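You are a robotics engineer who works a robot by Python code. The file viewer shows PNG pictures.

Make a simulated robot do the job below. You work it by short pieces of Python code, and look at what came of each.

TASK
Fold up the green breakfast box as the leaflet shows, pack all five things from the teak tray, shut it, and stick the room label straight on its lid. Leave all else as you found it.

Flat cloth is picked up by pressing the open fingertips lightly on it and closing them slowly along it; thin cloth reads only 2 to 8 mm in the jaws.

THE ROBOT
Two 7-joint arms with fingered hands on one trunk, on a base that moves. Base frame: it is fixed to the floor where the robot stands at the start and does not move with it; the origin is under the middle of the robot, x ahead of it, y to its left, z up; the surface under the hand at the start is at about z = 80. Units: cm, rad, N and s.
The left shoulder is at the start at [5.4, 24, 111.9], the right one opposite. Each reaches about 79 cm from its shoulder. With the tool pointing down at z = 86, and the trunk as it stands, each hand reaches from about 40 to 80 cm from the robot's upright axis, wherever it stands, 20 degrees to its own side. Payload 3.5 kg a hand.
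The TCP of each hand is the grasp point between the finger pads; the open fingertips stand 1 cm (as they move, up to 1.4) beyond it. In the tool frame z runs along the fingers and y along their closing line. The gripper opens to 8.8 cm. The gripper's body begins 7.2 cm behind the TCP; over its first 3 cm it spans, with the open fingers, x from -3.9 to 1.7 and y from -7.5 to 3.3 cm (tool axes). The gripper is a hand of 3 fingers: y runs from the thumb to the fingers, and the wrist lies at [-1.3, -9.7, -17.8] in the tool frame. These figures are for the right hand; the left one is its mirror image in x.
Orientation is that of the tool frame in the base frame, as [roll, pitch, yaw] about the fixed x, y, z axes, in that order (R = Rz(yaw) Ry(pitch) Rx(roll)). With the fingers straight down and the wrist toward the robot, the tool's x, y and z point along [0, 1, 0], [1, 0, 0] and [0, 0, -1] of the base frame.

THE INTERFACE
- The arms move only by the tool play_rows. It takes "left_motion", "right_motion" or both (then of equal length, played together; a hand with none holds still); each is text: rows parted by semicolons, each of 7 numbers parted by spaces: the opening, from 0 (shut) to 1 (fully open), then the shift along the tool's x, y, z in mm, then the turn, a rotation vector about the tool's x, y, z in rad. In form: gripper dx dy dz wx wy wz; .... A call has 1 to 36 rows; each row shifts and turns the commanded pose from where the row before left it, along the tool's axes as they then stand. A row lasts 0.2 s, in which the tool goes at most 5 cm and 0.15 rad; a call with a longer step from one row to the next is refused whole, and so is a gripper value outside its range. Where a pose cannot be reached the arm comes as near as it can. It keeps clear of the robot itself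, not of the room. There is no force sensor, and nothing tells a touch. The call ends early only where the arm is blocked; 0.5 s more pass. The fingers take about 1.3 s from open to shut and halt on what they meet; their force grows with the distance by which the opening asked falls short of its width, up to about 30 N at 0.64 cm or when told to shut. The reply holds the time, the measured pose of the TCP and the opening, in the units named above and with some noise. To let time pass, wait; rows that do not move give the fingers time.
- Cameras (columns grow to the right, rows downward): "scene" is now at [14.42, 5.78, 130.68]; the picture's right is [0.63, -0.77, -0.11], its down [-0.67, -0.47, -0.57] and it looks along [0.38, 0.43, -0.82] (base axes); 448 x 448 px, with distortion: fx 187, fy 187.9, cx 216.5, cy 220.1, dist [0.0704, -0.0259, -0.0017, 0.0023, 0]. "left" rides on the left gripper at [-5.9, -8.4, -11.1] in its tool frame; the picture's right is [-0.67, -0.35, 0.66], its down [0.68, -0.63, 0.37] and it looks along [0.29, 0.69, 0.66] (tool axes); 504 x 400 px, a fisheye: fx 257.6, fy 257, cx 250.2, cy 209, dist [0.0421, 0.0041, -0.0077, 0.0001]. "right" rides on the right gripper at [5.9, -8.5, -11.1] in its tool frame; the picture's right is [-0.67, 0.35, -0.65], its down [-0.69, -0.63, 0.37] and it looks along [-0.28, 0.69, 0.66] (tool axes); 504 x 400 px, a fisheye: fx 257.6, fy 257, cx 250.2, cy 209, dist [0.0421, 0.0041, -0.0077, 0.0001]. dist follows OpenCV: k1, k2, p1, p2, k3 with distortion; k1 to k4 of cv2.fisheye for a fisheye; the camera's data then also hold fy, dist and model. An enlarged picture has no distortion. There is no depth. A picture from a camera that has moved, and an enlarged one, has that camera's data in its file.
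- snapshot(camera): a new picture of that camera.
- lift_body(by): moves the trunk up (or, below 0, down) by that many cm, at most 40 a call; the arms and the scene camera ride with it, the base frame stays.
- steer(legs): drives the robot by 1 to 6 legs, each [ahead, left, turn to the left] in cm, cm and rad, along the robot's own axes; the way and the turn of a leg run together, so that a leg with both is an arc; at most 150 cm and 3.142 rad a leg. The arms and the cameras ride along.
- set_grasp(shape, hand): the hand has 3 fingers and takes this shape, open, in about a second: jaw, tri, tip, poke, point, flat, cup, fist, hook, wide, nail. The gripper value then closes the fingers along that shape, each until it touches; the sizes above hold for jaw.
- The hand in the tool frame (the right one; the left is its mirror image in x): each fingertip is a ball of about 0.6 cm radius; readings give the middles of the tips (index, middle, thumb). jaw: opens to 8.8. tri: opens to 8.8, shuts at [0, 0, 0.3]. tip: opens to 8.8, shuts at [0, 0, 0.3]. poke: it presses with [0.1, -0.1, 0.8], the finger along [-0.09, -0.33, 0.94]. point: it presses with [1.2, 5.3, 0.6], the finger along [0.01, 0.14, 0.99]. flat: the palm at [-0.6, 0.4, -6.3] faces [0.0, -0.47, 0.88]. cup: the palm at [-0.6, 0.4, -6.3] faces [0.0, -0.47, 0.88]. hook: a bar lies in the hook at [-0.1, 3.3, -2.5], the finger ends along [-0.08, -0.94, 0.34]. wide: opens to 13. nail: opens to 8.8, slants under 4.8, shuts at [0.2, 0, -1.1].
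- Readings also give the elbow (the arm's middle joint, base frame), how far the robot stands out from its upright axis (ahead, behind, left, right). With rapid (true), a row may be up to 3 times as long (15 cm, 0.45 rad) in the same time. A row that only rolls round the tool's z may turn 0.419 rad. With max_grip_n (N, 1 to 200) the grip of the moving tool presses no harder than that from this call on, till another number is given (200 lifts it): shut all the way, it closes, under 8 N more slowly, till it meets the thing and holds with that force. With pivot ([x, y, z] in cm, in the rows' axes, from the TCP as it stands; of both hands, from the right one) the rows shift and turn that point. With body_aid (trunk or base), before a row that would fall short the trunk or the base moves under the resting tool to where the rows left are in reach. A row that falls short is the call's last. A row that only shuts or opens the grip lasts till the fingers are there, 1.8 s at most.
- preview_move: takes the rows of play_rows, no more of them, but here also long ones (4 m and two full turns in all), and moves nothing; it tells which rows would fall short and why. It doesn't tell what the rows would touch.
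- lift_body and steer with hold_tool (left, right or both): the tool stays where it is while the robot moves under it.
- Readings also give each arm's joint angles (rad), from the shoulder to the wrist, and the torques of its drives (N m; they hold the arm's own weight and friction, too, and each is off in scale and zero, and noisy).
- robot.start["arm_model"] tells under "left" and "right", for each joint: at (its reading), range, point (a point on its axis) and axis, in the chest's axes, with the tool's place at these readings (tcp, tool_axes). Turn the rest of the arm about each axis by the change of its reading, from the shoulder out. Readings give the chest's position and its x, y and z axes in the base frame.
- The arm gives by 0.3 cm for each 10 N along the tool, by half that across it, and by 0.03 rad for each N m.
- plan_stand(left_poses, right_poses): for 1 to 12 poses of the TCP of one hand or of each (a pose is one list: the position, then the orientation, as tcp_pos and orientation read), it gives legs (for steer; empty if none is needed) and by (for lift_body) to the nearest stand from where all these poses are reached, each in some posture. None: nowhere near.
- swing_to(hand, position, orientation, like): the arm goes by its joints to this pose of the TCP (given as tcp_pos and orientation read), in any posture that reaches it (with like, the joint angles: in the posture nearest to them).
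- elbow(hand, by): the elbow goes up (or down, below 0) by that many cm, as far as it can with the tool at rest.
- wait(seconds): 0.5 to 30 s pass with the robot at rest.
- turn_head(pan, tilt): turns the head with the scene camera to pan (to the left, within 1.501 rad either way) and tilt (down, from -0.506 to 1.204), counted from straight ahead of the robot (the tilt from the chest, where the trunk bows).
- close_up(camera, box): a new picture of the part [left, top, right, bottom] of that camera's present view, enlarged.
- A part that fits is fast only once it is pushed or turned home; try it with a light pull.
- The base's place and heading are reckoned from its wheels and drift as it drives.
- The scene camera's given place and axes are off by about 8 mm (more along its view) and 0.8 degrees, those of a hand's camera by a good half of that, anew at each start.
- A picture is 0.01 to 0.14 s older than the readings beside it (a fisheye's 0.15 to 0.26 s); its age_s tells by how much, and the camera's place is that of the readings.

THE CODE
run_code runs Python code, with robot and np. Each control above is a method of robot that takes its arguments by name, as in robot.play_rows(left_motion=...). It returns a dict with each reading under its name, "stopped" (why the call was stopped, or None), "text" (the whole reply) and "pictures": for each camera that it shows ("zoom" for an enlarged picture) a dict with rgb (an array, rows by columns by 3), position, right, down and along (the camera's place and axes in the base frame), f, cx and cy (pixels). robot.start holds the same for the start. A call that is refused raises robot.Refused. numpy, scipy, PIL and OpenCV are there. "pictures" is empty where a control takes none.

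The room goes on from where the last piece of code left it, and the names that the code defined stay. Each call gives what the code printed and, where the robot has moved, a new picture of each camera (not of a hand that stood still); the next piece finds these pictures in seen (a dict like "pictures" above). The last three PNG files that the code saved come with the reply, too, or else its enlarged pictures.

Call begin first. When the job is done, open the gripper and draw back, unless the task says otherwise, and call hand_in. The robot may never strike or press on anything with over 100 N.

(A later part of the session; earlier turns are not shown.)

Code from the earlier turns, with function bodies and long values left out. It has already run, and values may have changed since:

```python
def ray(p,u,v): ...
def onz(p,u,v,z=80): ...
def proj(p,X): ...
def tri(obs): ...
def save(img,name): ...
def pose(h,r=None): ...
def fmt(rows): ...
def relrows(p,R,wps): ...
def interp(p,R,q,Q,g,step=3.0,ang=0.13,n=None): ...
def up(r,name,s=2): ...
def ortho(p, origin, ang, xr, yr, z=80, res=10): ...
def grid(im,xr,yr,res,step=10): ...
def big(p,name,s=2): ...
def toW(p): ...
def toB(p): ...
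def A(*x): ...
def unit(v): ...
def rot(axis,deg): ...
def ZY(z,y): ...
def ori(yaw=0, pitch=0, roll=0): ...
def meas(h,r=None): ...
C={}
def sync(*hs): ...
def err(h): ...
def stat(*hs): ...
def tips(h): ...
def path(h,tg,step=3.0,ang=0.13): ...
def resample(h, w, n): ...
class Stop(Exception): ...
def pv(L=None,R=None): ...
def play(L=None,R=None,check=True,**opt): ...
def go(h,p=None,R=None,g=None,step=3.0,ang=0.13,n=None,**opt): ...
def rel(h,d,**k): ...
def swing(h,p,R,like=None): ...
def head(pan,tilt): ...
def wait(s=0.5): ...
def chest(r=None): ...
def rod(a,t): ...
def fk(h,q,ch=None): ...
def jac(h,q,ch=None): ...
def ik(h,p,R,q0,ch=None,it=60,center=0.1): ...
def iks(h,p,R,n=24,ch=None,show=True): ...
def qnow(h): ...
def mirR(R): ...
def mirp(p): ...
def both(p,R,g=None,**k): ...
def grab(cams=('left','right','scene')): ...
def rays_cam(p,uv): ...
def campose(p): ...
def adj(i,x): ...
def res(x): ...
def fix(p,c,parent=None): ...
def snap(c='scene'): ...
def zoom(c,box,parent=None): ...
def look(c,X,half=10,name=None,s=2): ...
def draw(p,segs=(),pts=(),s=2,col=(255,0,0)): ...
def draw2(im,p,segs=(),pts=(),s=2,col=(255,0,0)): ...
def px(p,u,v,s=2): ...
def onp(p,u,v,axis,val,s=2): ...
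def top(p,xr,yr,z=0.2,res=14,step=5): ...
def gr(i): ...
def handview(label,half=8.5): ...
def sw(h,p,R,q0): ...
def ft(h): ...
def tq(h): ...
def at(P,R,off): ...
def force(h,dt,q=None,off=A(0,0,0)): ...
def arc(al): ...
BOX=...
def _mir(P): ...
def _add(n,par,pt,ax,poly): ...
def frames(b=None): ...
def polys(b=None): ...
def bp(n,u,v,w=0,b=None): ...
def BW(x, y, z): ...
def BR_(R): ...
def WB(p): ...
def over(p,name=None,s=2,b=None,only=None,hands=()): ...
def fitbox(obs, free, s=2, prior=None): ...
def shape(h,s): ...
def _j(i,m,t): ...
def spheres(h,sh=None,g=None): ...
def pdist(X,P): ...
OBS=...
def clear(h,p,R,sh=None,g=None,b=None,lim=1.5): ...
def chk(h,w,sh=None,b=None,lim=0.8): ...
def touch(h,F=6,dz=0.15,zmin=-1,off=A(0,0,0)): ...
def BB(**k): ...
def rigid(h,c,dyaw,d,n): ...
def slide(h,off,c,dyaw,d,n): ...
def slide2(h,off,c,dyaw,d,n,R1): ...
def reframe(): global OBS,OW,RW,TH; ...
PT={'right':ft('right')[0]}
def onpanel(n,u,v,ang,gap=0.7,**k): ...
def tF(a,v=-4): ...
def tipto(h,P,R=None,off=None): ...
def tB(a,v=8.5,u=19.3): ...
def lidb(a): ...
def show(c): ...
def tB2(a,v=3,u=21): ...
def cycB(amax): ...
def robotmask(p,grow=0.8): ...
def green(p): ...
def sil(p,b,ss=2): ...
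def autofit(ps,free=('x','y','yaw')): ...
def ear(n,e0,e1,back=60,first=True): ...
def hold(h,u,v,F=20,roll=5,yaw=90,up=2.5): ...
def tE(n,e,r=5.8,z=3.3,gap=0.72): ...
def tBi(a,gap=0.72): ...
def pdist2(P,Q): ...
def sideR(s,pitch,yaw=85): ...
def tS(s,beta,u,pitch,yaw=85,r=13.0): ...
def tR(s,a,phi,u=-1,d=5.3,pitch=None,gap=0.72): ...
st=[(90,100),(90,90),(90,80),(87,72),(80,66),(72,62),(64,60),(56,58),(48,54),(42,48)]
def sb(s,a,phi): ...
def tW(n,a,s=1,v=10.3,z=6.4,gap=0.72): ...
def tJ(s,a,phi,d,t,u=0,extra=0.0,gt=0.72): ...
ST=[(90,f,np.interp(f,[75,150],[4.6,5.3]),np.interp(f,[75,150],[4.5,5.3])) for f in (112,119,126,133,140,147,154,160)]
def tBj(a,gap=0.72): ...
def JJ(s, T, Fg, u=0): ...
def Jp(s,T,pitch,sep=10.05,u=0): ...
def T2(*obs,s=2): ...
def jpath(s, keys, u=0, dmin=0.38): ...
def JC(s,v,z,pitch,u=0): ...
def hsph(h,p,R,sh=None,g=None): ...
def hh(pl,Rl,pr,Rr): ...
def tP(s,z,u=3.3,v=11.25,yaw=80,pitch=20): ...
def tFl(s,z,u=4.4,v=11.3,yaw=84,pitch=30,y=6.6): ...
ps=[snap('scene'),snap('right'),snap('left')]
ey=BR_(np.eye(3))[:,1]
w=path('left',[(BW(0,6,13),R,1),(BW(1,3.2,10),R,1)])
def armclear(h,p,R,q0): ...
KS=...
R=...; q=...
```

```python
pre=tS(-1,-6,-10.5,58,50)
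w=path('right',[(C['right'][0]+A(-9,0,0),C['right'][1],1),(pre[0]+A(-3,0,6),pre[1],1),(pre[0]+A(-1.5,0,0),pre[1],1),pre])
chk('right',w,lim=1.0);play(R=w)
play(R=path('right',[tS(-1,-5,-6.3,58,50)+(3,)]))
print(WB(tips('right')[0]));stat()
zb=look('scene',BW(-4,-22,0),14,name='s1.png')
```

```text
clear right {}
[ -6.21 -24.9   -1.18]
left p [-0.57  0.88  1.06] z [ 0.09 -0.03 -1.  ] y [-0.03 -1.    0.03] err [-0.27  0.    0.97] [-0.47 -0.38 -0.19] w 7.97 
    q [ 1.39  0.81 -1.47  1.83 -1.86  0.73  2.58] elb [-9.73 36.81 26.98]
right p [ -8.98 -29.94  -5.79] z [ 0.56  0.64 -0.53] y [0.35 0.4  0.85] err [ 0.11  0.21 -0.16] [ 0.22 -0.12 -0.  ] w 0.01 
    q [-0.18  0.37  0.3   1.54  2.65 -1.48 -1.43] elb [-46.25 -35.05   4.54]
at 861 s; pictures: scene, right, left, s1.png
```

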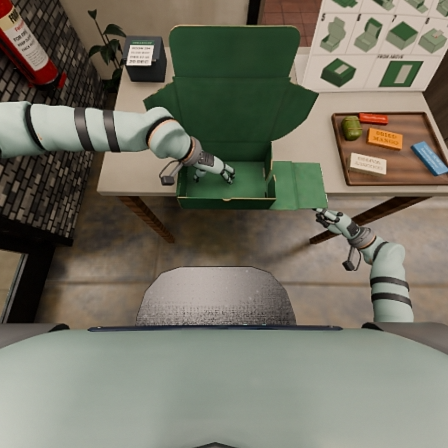

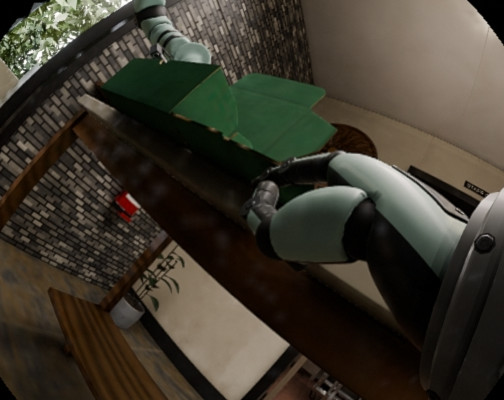

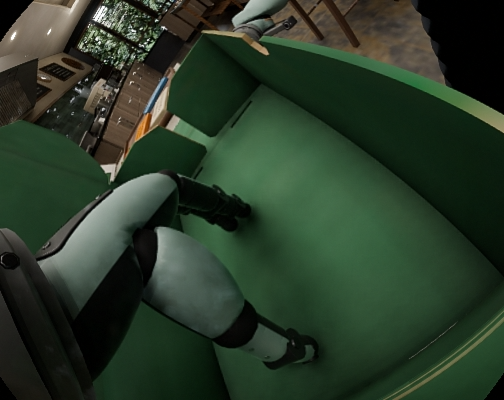

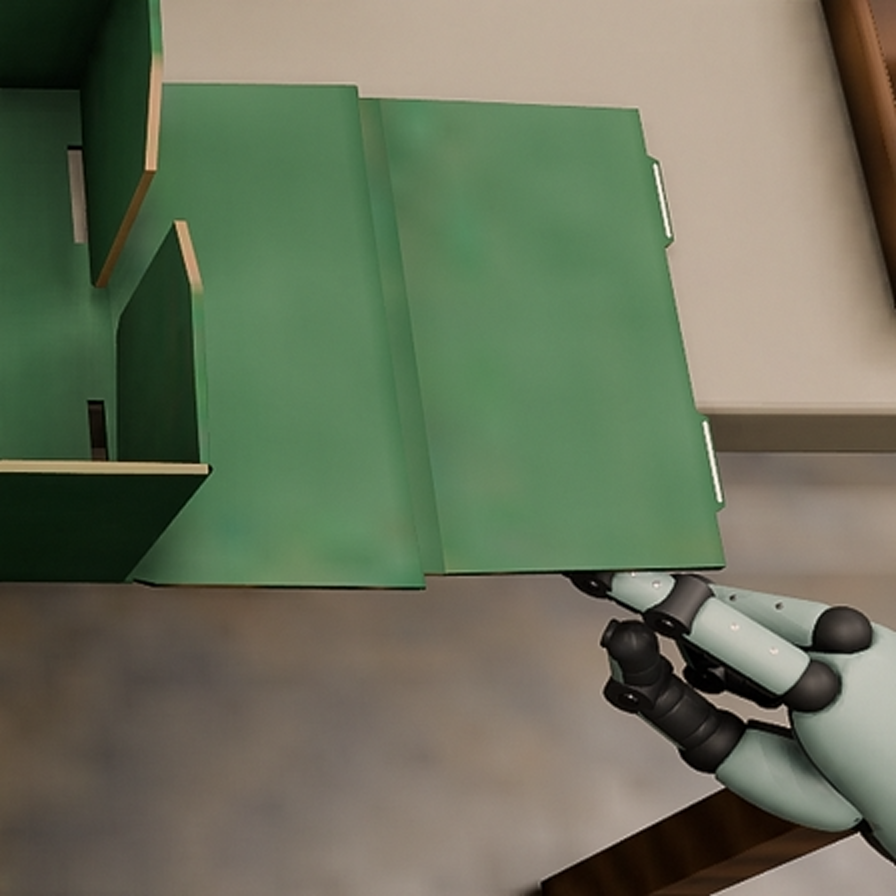

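```python
KS=[(-5,-5.6,58,50),(5,-5.6,58,50),(15,-5.3,55,55),(25,-4.6,50,63),(35,-3.3,46,72),(45,-2,42,80),(55,-1,40,85),(64,-1,38,87)]
t2=tq('right')
w=path('right',[tS(-1,*k)+(3,) for k in KS]);play(R=w);wait(1.0)
print(WB(tips('right')[0]));stat()
BOX.update(R=58,R1=12,R2=6)
ps=[snap('scene'),snap('left')];autofit(ps,('x','y','yaw','R','R1'))
for p,n in zip(ps,['s.png','l.png']): over(p,n)
zb=look('scene',BW(-2,-15,5),14,name='s1.png')
```

```text
[ -0.72 -17.79  11.64]
left p [-0.52  0.76  1.02] z [ 0.09 -0.02 -1.  ] y [-0.03 -1.    0.02] err [-0.21 -0.12  0.93] [-0.13 -0.38 -0.16] w 7.93 
    q [ 1.39  0.81 -1.47  1.83 -1.87  0.73  2.59] elb [-9.27 36.95 27.47]
right p [ -1.72 -24.35   8.35] z [ 0.05  0.62 -0.79] y [0.06 0.78 0.62] err [ 0.1   0.02 -0.06] [ 0.25 -0.08 -0.32] w 8.09 
    q [ 0.33  0.89 -0.04  1.67  2.65 -1.62 -0.85] elb [-30.21 -46.29  13.39]
fit {'x': -2.18, 'y': -2.02, 'yaw': 1.2, 'R': 56.46, 'R1': 16.99}
at 873 s; pictures: scene, right, s.png, l.png, s1.png
```

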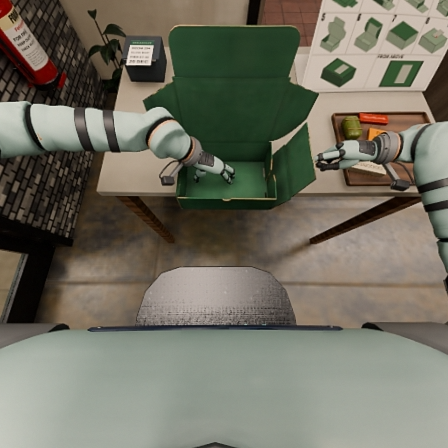

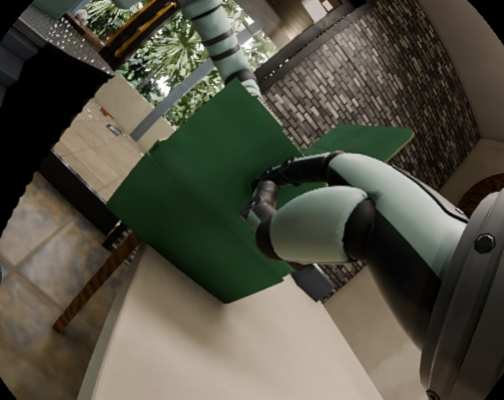

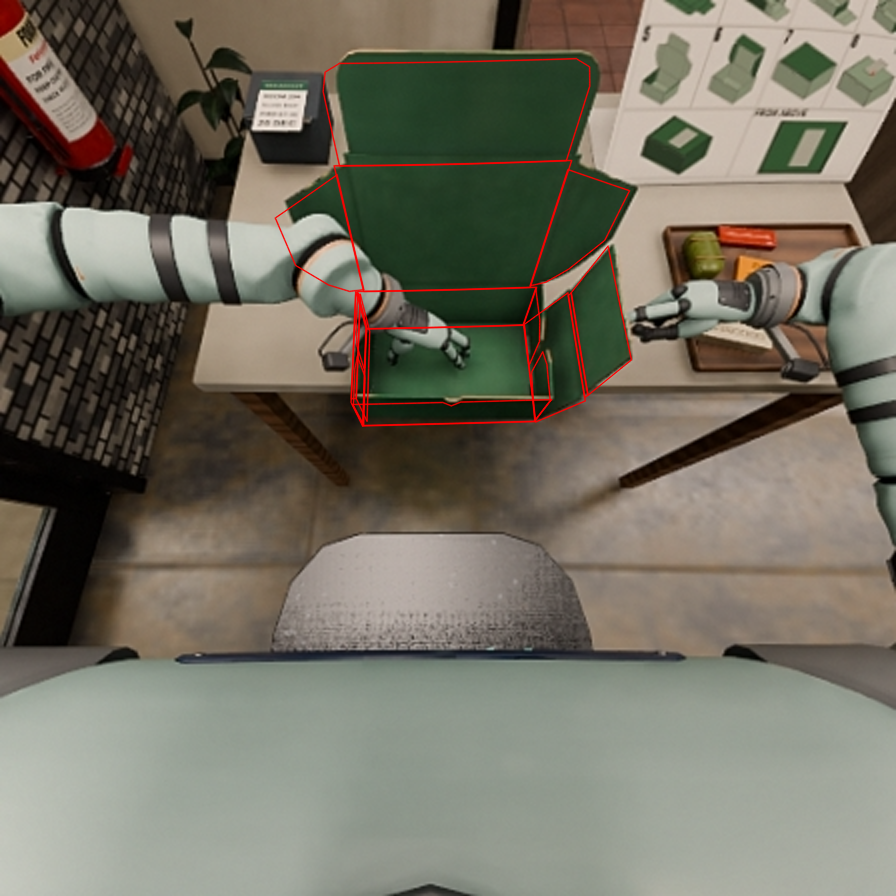

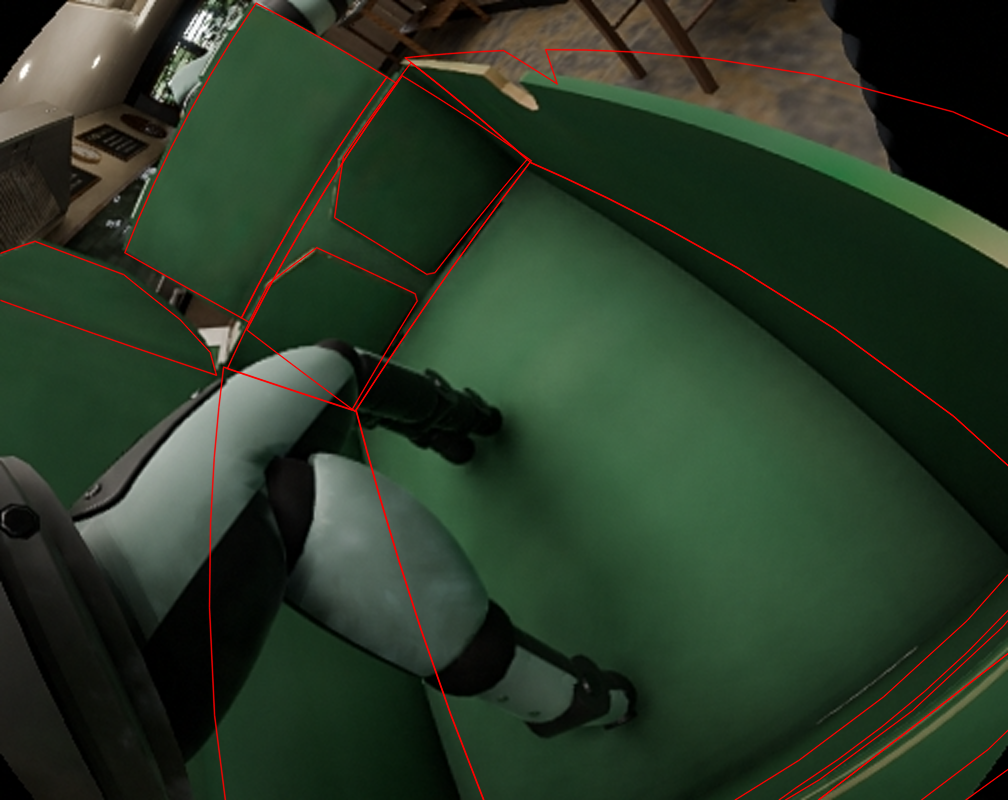

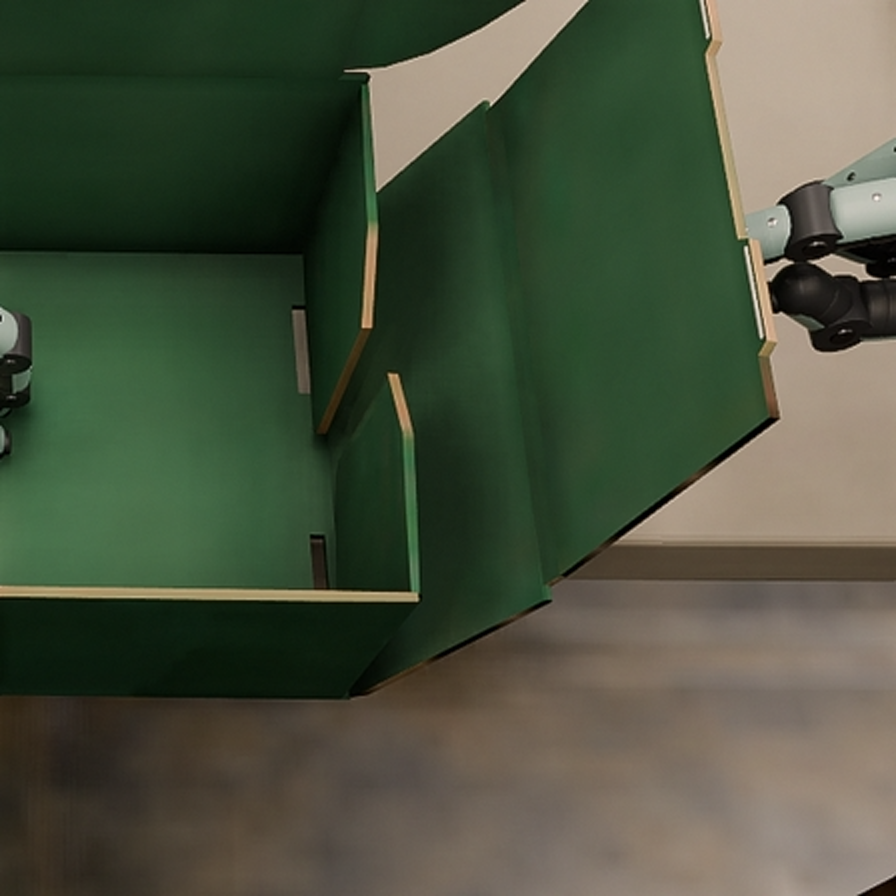

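```python
BOX.update(x=-1.37,y=-2.3,yaw=-1.18)
STS=[(58,22),(66,23),(74,24),(82,25),(90,28),(91,40),(91,55),(91,70),(91,85),(91,100),(91,112)]
for a,ph in STS:
    p,R,_=tR(-1,a,ph)
    print(a,ph,clear('right',p,R,b=sb(-1,a,ph),lim=0.8),hh(*C['left'],p,R))
w=path('right',[tR(-1,a,ph)+(3,) for a,ph in STS[:7]]);play(R=w);wait(1.0)
print(force('right',tq('right')-t2,off=PT['right']),WB(tips('right')[0]))
BOX.update(sb(-1,90,55))
zb=look('scene',BW(-2,-12,7),12,name='s1.png')
za=snap('left');over(za,'l.png')
```

```text
58 22 {'R2:idx': 0.1} 17.17
66 23 {'R2:idx': 0.0} 15.95
74 24 {'R2:idx': -0.0} 14.59
82 25 {'R2:idx': -0.0} 13.04
90 28 {'R2:idx': -0.1} 11.06
91 40 {'R2:idx': -0.1} 9.69
91 55 {'R2:idx': -0.2} 8.26
91 70 {'R2:idx': -0.2} 6.98
91 85 {'R2:idx': -0.2} 5.88
91 100 {'R:mid': 0.7, 'R1:mid': 0.6, 'R2:idx': -0.2, 'R2:mid': 0.6} 5.01
91 112 {'R:mid': -0.2, 'R1:mid': -0.2, 'R1:thumb': 0.7, 'R2:idx': -0.2, 'R2:mid': -0.1, 'R2:thumb': 0.5} 4.55
[ 6.08 -0.11  1.5 ] [-0.66 -7.69 11.76]
at 882 s; pictures: scene, right, s1.png, l.png
```

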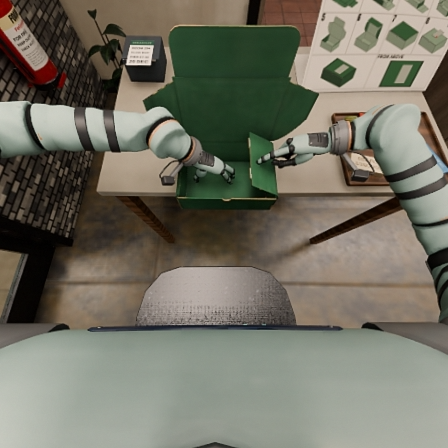

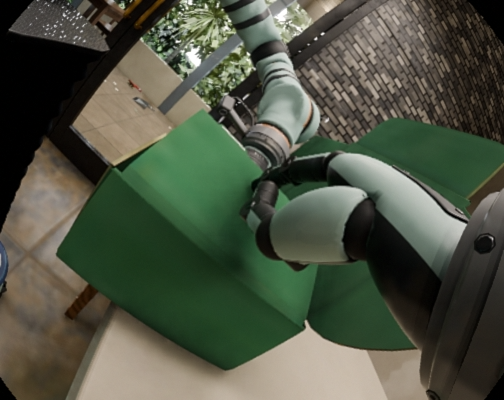

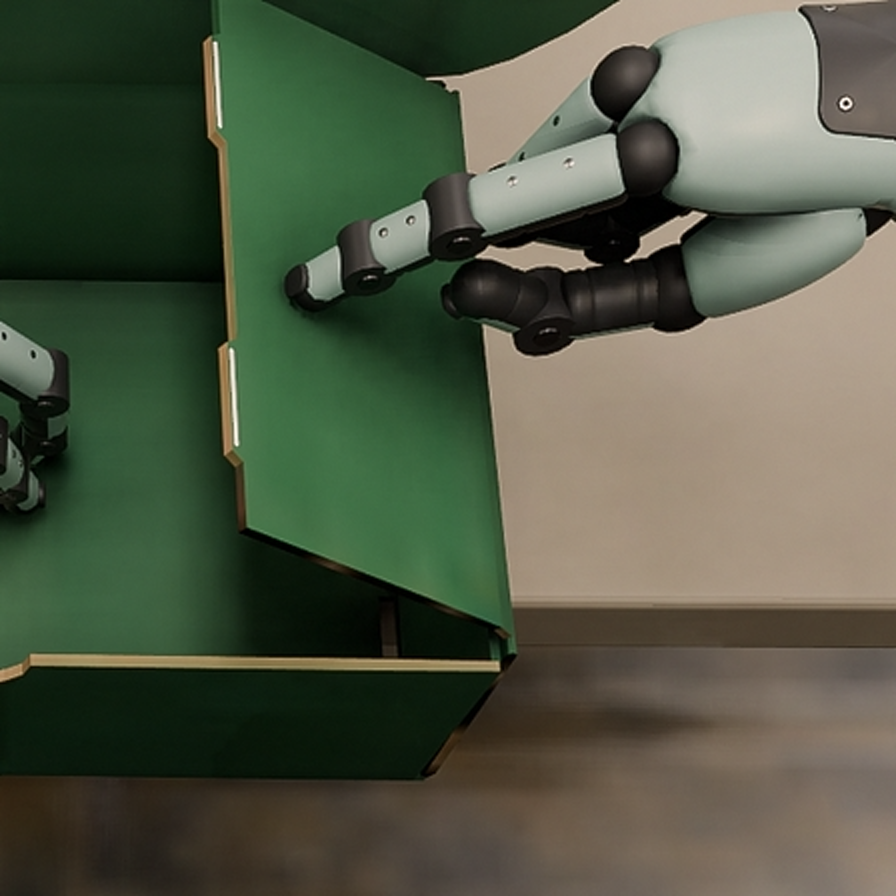

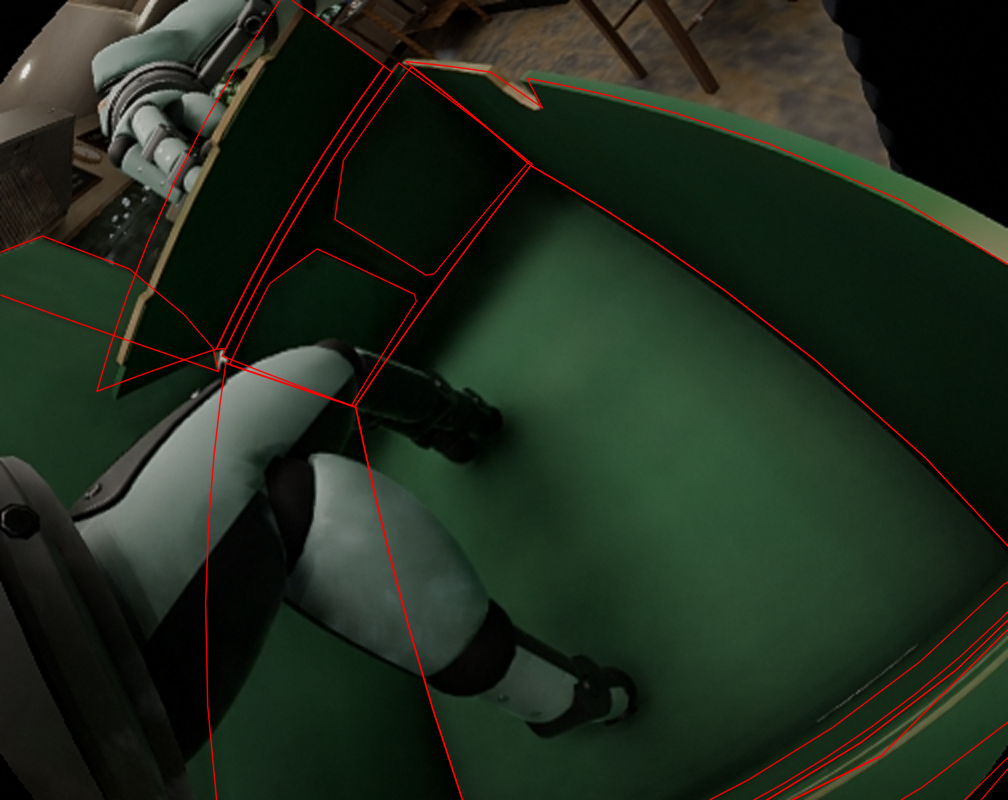

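```python
w=path('right',[tR(-1,a,ph,pitch=pt)+(3,) for a,ph,pt in [(91,68,22),(91,81,15),(91,93,9),(91,104,3)]]);play(R=w);wait(1.0)
print(WB(tips('right')[0]))
BOX.update(sb(-1,90,106))
zb=look('scene',BW(-2,-12,7),12,name='s1.png')
za=look('right',BW(-7.5,-12,8),3.5,name='r1.png')
za=snap('left');over(za,'l.png')
```

```text
[-0.6  -5.98  7.32]
at 890 s; pictures: scene, right, s1.png, r1.png, l.png
```

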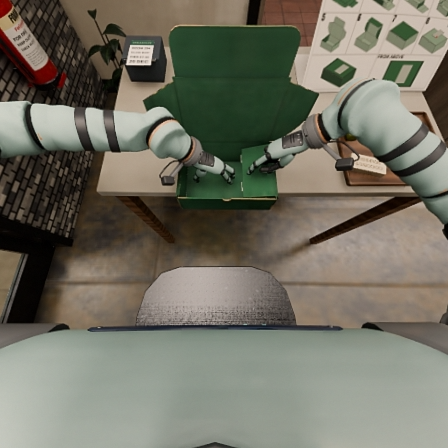

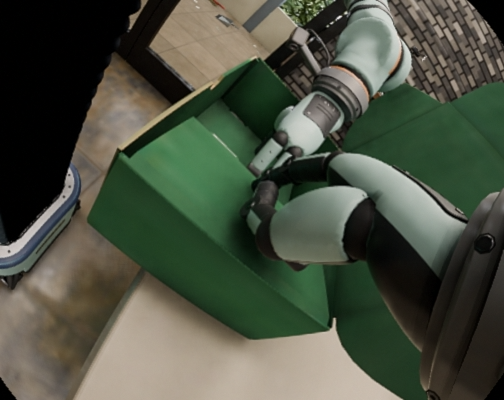

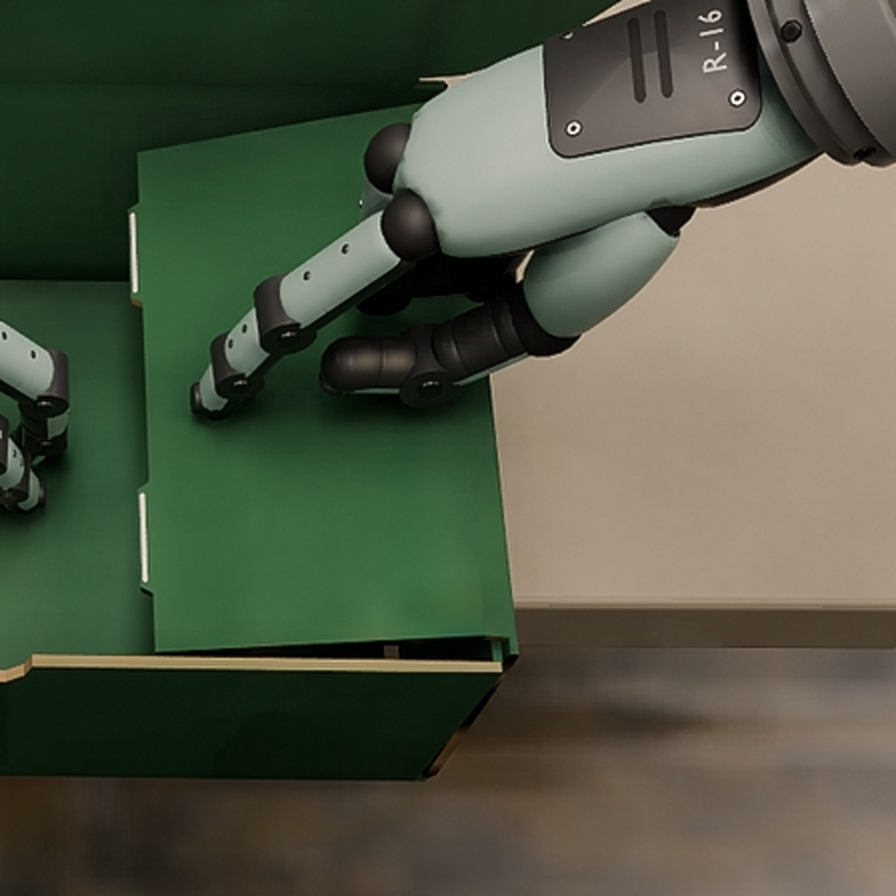

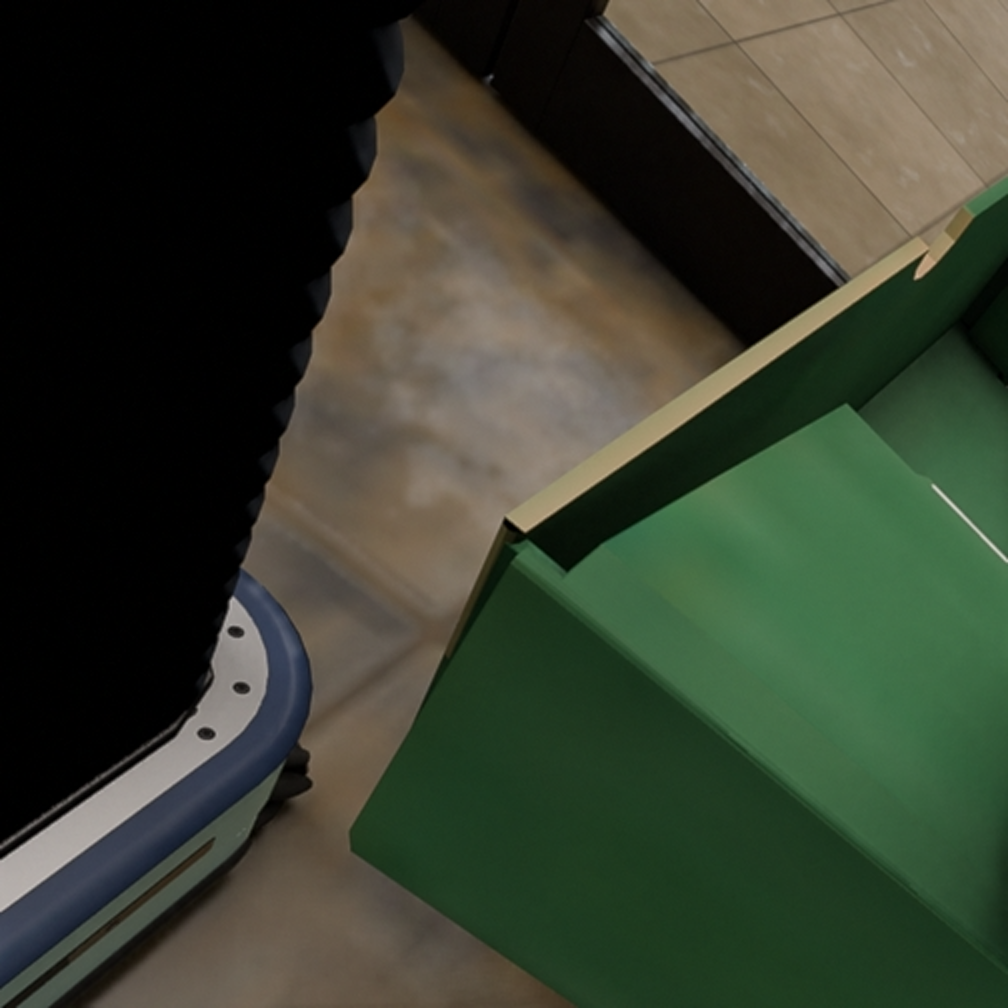

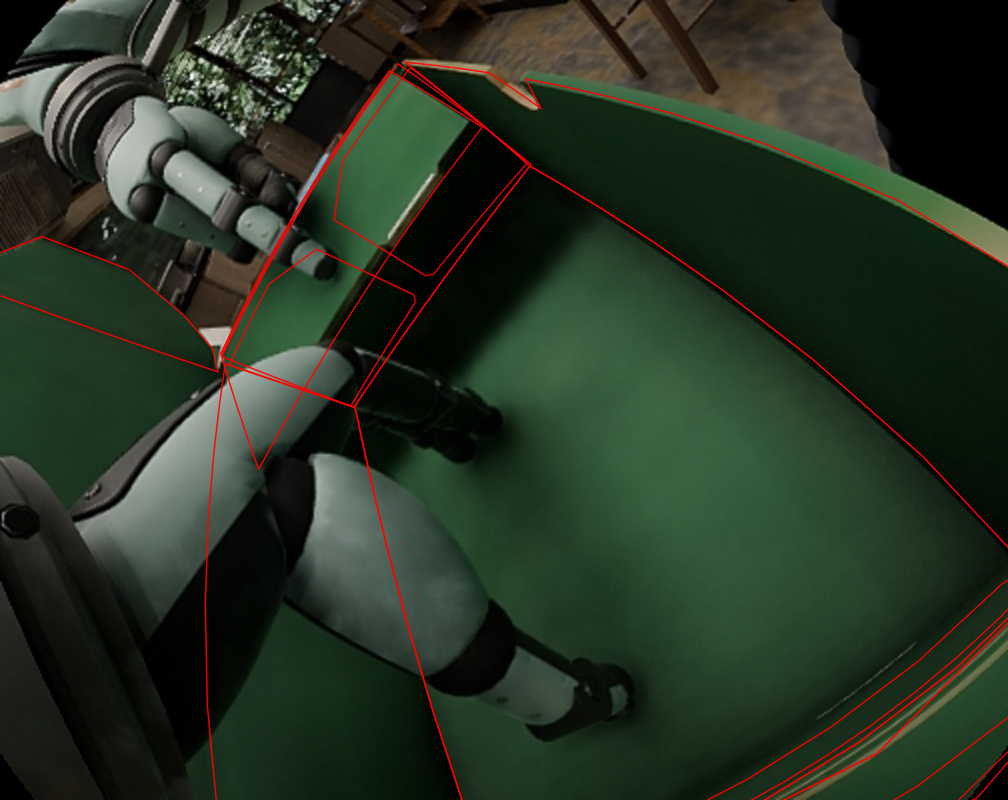

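```python
w=path('right',[tR(-1,a,ph,pitch=pt)+(3,) for a,ph,pt in [(85,92,12),(76,80,22),(68,68,30),(58,56,34)]]);play(R=w)
rel('right',-ey*4+A(0,0,4))
shape('right','jaw')
BOX.update(sb(-1,66,70));BOX.update(R1=60,R2=10)
ps=[snap('scene'),snap('left'),snap('right')];autofit(ps,('R','R1'))
for p,n in zip(ps,['s.png','l.png','r.png']): over(p,n)
```

```text
fit {'R': 66.9, 'R1': 61.33}
at 897 s; pictures: scene, right, s.png, l.png, r.png
```

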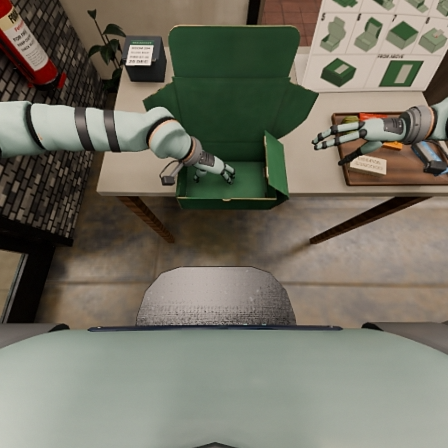

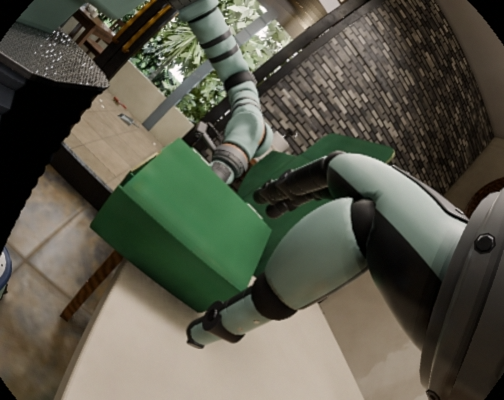

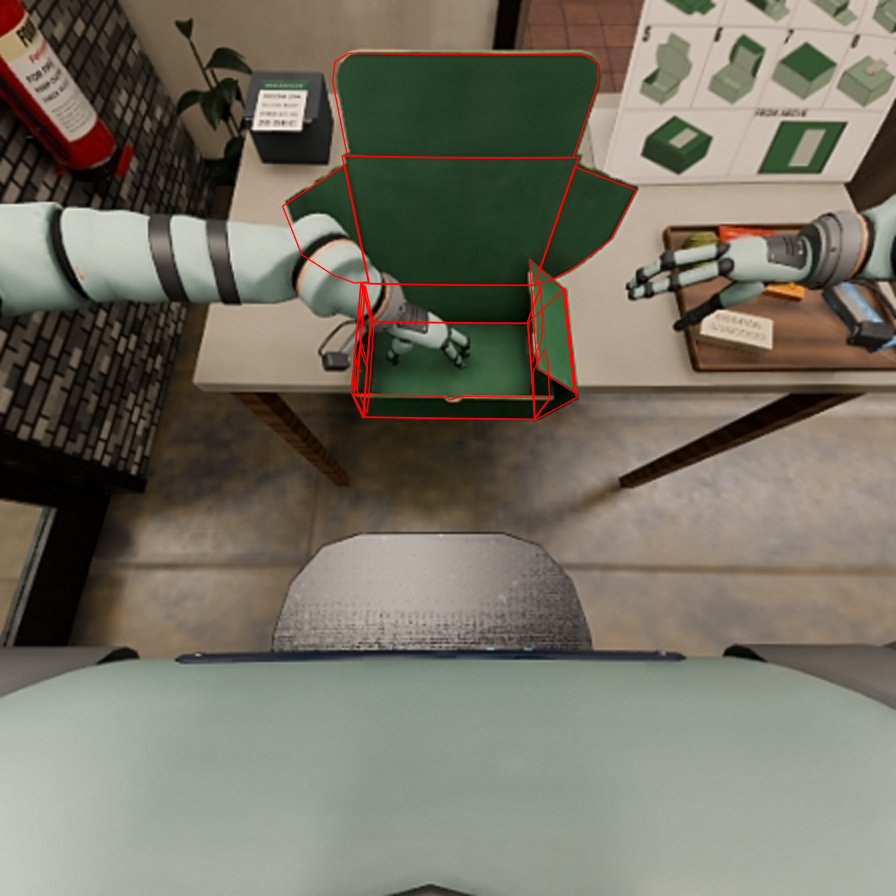

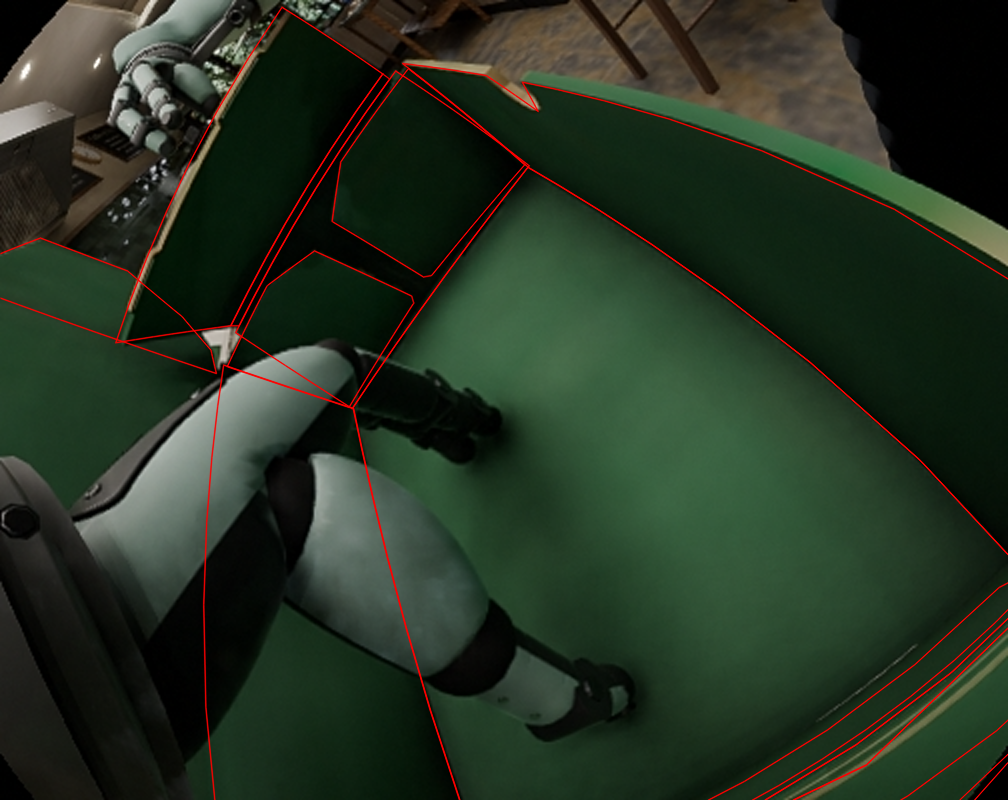

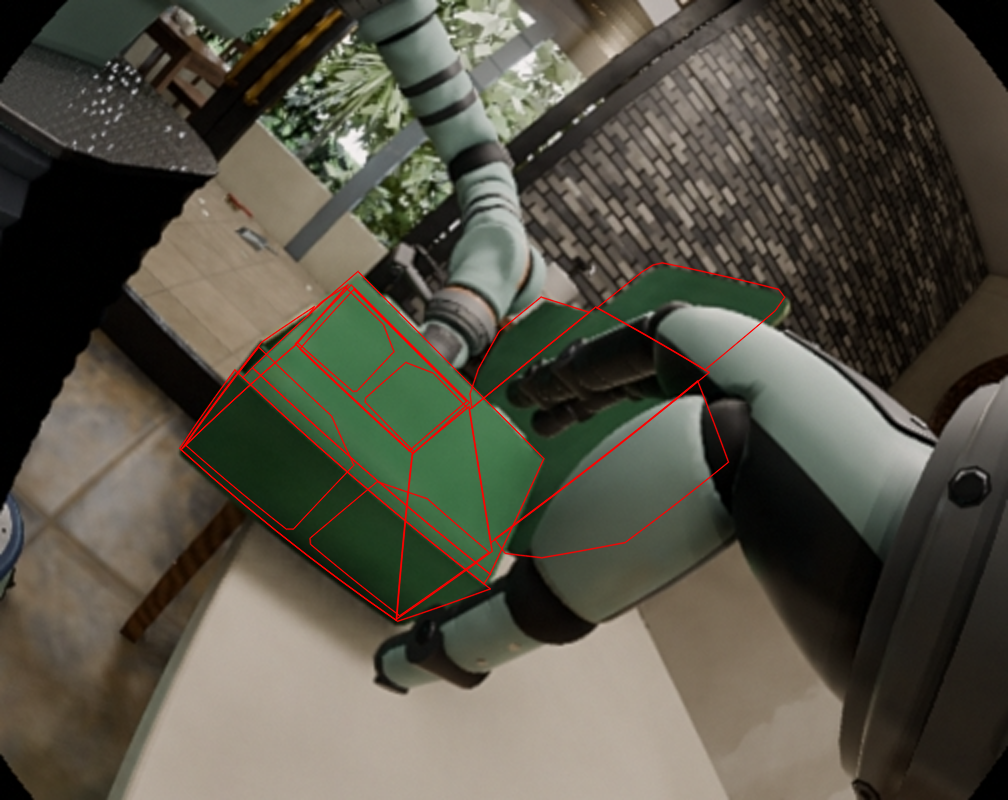

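```python
for T,a in [((19,7.5),67),((15.8,5.9),67),((14.3,5.9),79),((12.7,5.9),90)]:
    p,R,g=Jp(-1,T,50 if a<80 else 46)
    print(T,clear('right',p,R,sh='jaw',g=1,b=BB(R=a),lim=1.2),hh(*C['left'],p,R),armclear('right',p,R,qnow('right')))
w=path('right',[Jp(-1,(20,7.5),50),Jp(-1,(16.5,5.9),50)]);chk('right',w,lim=0.3);play(R=w)
t2=tq('right')
w=path('right',[Jp(-1,(14.3,5.9),49)+(5,),Jp(-1,(12.7,5.9),46)+(6,)]);play(R=w,check=False);wait(2.5)
print(force('right',tq('right')-t2),[WB(t).round(2) for t in tips('right')]);stat('right')
zb=look('scene',BW(-2,-12,7),12,name='s1.png')
za=look('right',BW(-7.5,-12,8),3.5,name='r1.png')
```

```text
(19, 7.5) {} 13.81 (array([ 0.39,  0.52,  0.14,  1.71,  2.59, -1.84, -0.59]), np.float64(4.8), np.float64(0.0))
(15.8, 5.9) {'R:thumb': 0.4, 'R1:thumb': 0.5, 'R2:idx': -0.1, 'R2:mid': -0.1, 'R2:thumb': 1.1} 10.26 (array([ 0.39,  0.46,  0.09,  1.72,  2.49, -1.78, -0.64]), np.float64(3.5), np.float64(0.0))
(14.3, 5.9) {'R:thumb': 0.3, 'R1:thumb': 0.9} 9.07 (array([ 0.39,  0.43,  0.06,  1.74,  2.45, -1.75, -0.64]), np.float64(3.9), np.float64(0.0))
(12.7, 5.9) {'FR:thumb': 0.2, 'BR:thumb': 0.4, 'R:thumb': -0.1, 'R1:thumb': 0.8} 7.19 (array([ 0.42,  0.46, -0.01,  1.78,  2.35, -1.67, -0.62]), np.float64(5.2), np.float64(0.0))
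clear right {'R2:mid': (0.3, 4)}
[-0.3   7.59  2.46] [array([-0.13, -6.26, 12.97]), array([ 1.19, -6.  , 12.88]), array([  0.41, -13.33,   5.81])]
right p [ -1.22 -12.1    9.57] z [ 0.02  0.71 -0.7 ] y [0.01 0.7  0.71] err [ 0.34 -0.47 -0.1 ] [-0.36 -0.28 -0.06] w 8.72 
    q [ 0.44  0.7  -0.21  1.78  2.46 -1.39 -0.83] elb [-26.74 -41.32   9.73]
at 907 s; pictures: scene, right, s1.png, r1.png
```

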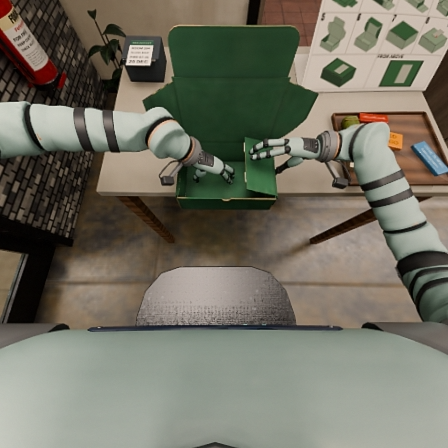

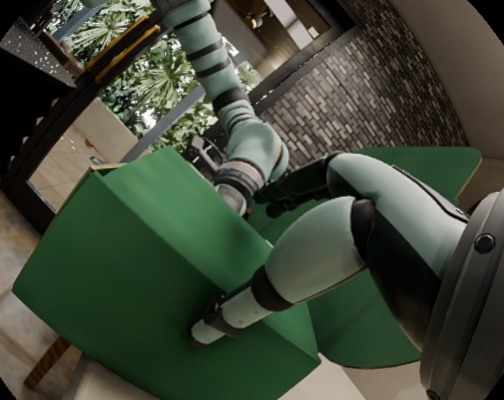

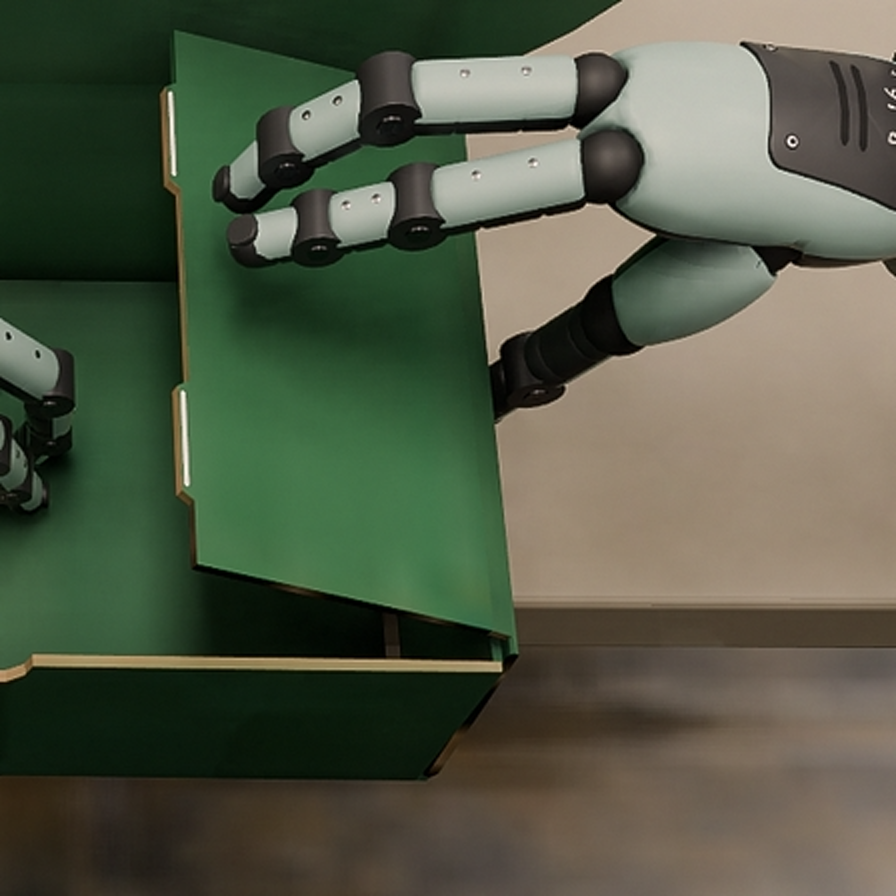

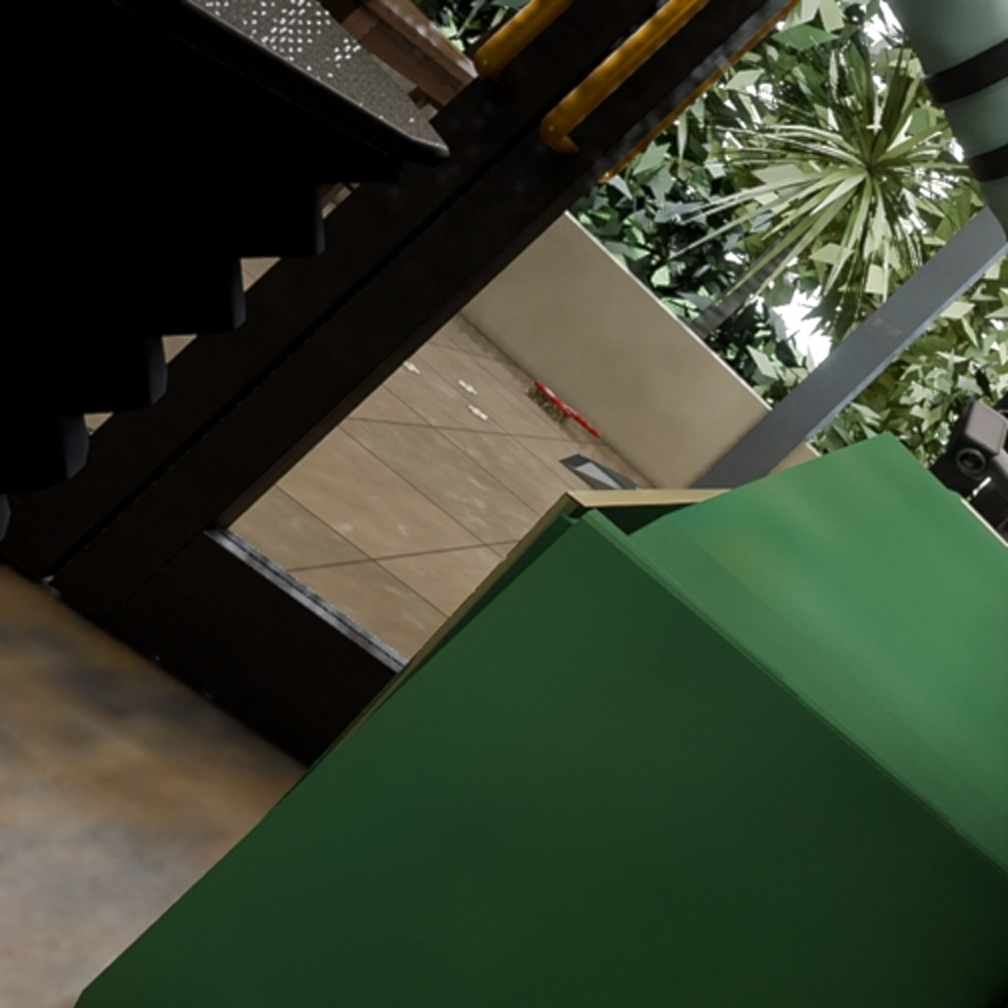

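```python
def jfine(s,keys,u=0,ang=6,q=0.36,dv=0):
    K=np.array(keys,float);K[:,0]+=dv;K[:,2]+=dv;tt=np.linspace(0,len(K)-1,600)
    X=np.stack([np.interp(tt,np.arange(len(K)),K[:,i]) for i in range(4)],1)
    sep=np.hypot(X[:,0]-X[:,2],X[:,1]-X[:,3]);pt=np.degrees(np.arctan2(X[:,3]-X[:,1],X[:,0]-X[:,2]))
    out=[];sl=sep[0];pl=pt[0]
    for i in range(1,len(X)):
        ds=abs(sep[i]-sl)>=q
        if ds or abs(pt[i]-pl)>=ang or i==len(X)-1:
            if ds: sl=sep[i]
            pl=pt[i];out.append(Jp(s,X[i,:2],pt[i],sep=sl,u=u)+(1,))
    return out
keys=[(12.35,5.9,5.37,13.13),(12.55,5.9,6.73,10.39),(12.65,5.9,6.2,8.7),(12.65,5.9,6.21,6.63),(12.65,5.3,7.29,4.8),(12.6,4.6,8.5,4.0)]
tg=jfine(-1,keys,dv=0.35);w=path('right',tg);print(len(tg),len(w),min(hh(*C['left'],x[0],x[1]) for x in w))
play(R=w);wait(1.5)
print(force('right',tq('right')-t2),[WB(t).round(2) for t in tips('right')]);stat('right')
zb=look('scene',BW(-2,-12,7),12,name='s1.png')
za=look('right',BW(-7.5,-12,8),3.5,name='r1.png')
zc=look('left',BW(-3,-11,4),7,name='l1.png')
```

```text
20 20 2.24
[5.06 6.14 0.43] [array([-0.17, -8.9 ,  3.66]), array([ 1.34, -8.77,  3.75]), array([  0.42, -13.17,   4.36])]
right p [ -1.21 -13.3    4.26] z [-0.   -0.15 -0.99] y [ 0.03  0.99 -0.15] err [ 0.38 -0.17 -0.23] [-0.13 -0.11 -0.34] w 3.49 
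    q [ 0.89  0.92 -0.73  1.95  1.89 -1.57 -0.08] elb [-17.94 -42.89  19.5 ]
at 917 s; pictures: scene, right, s1.png, r1.png, l1.png
```

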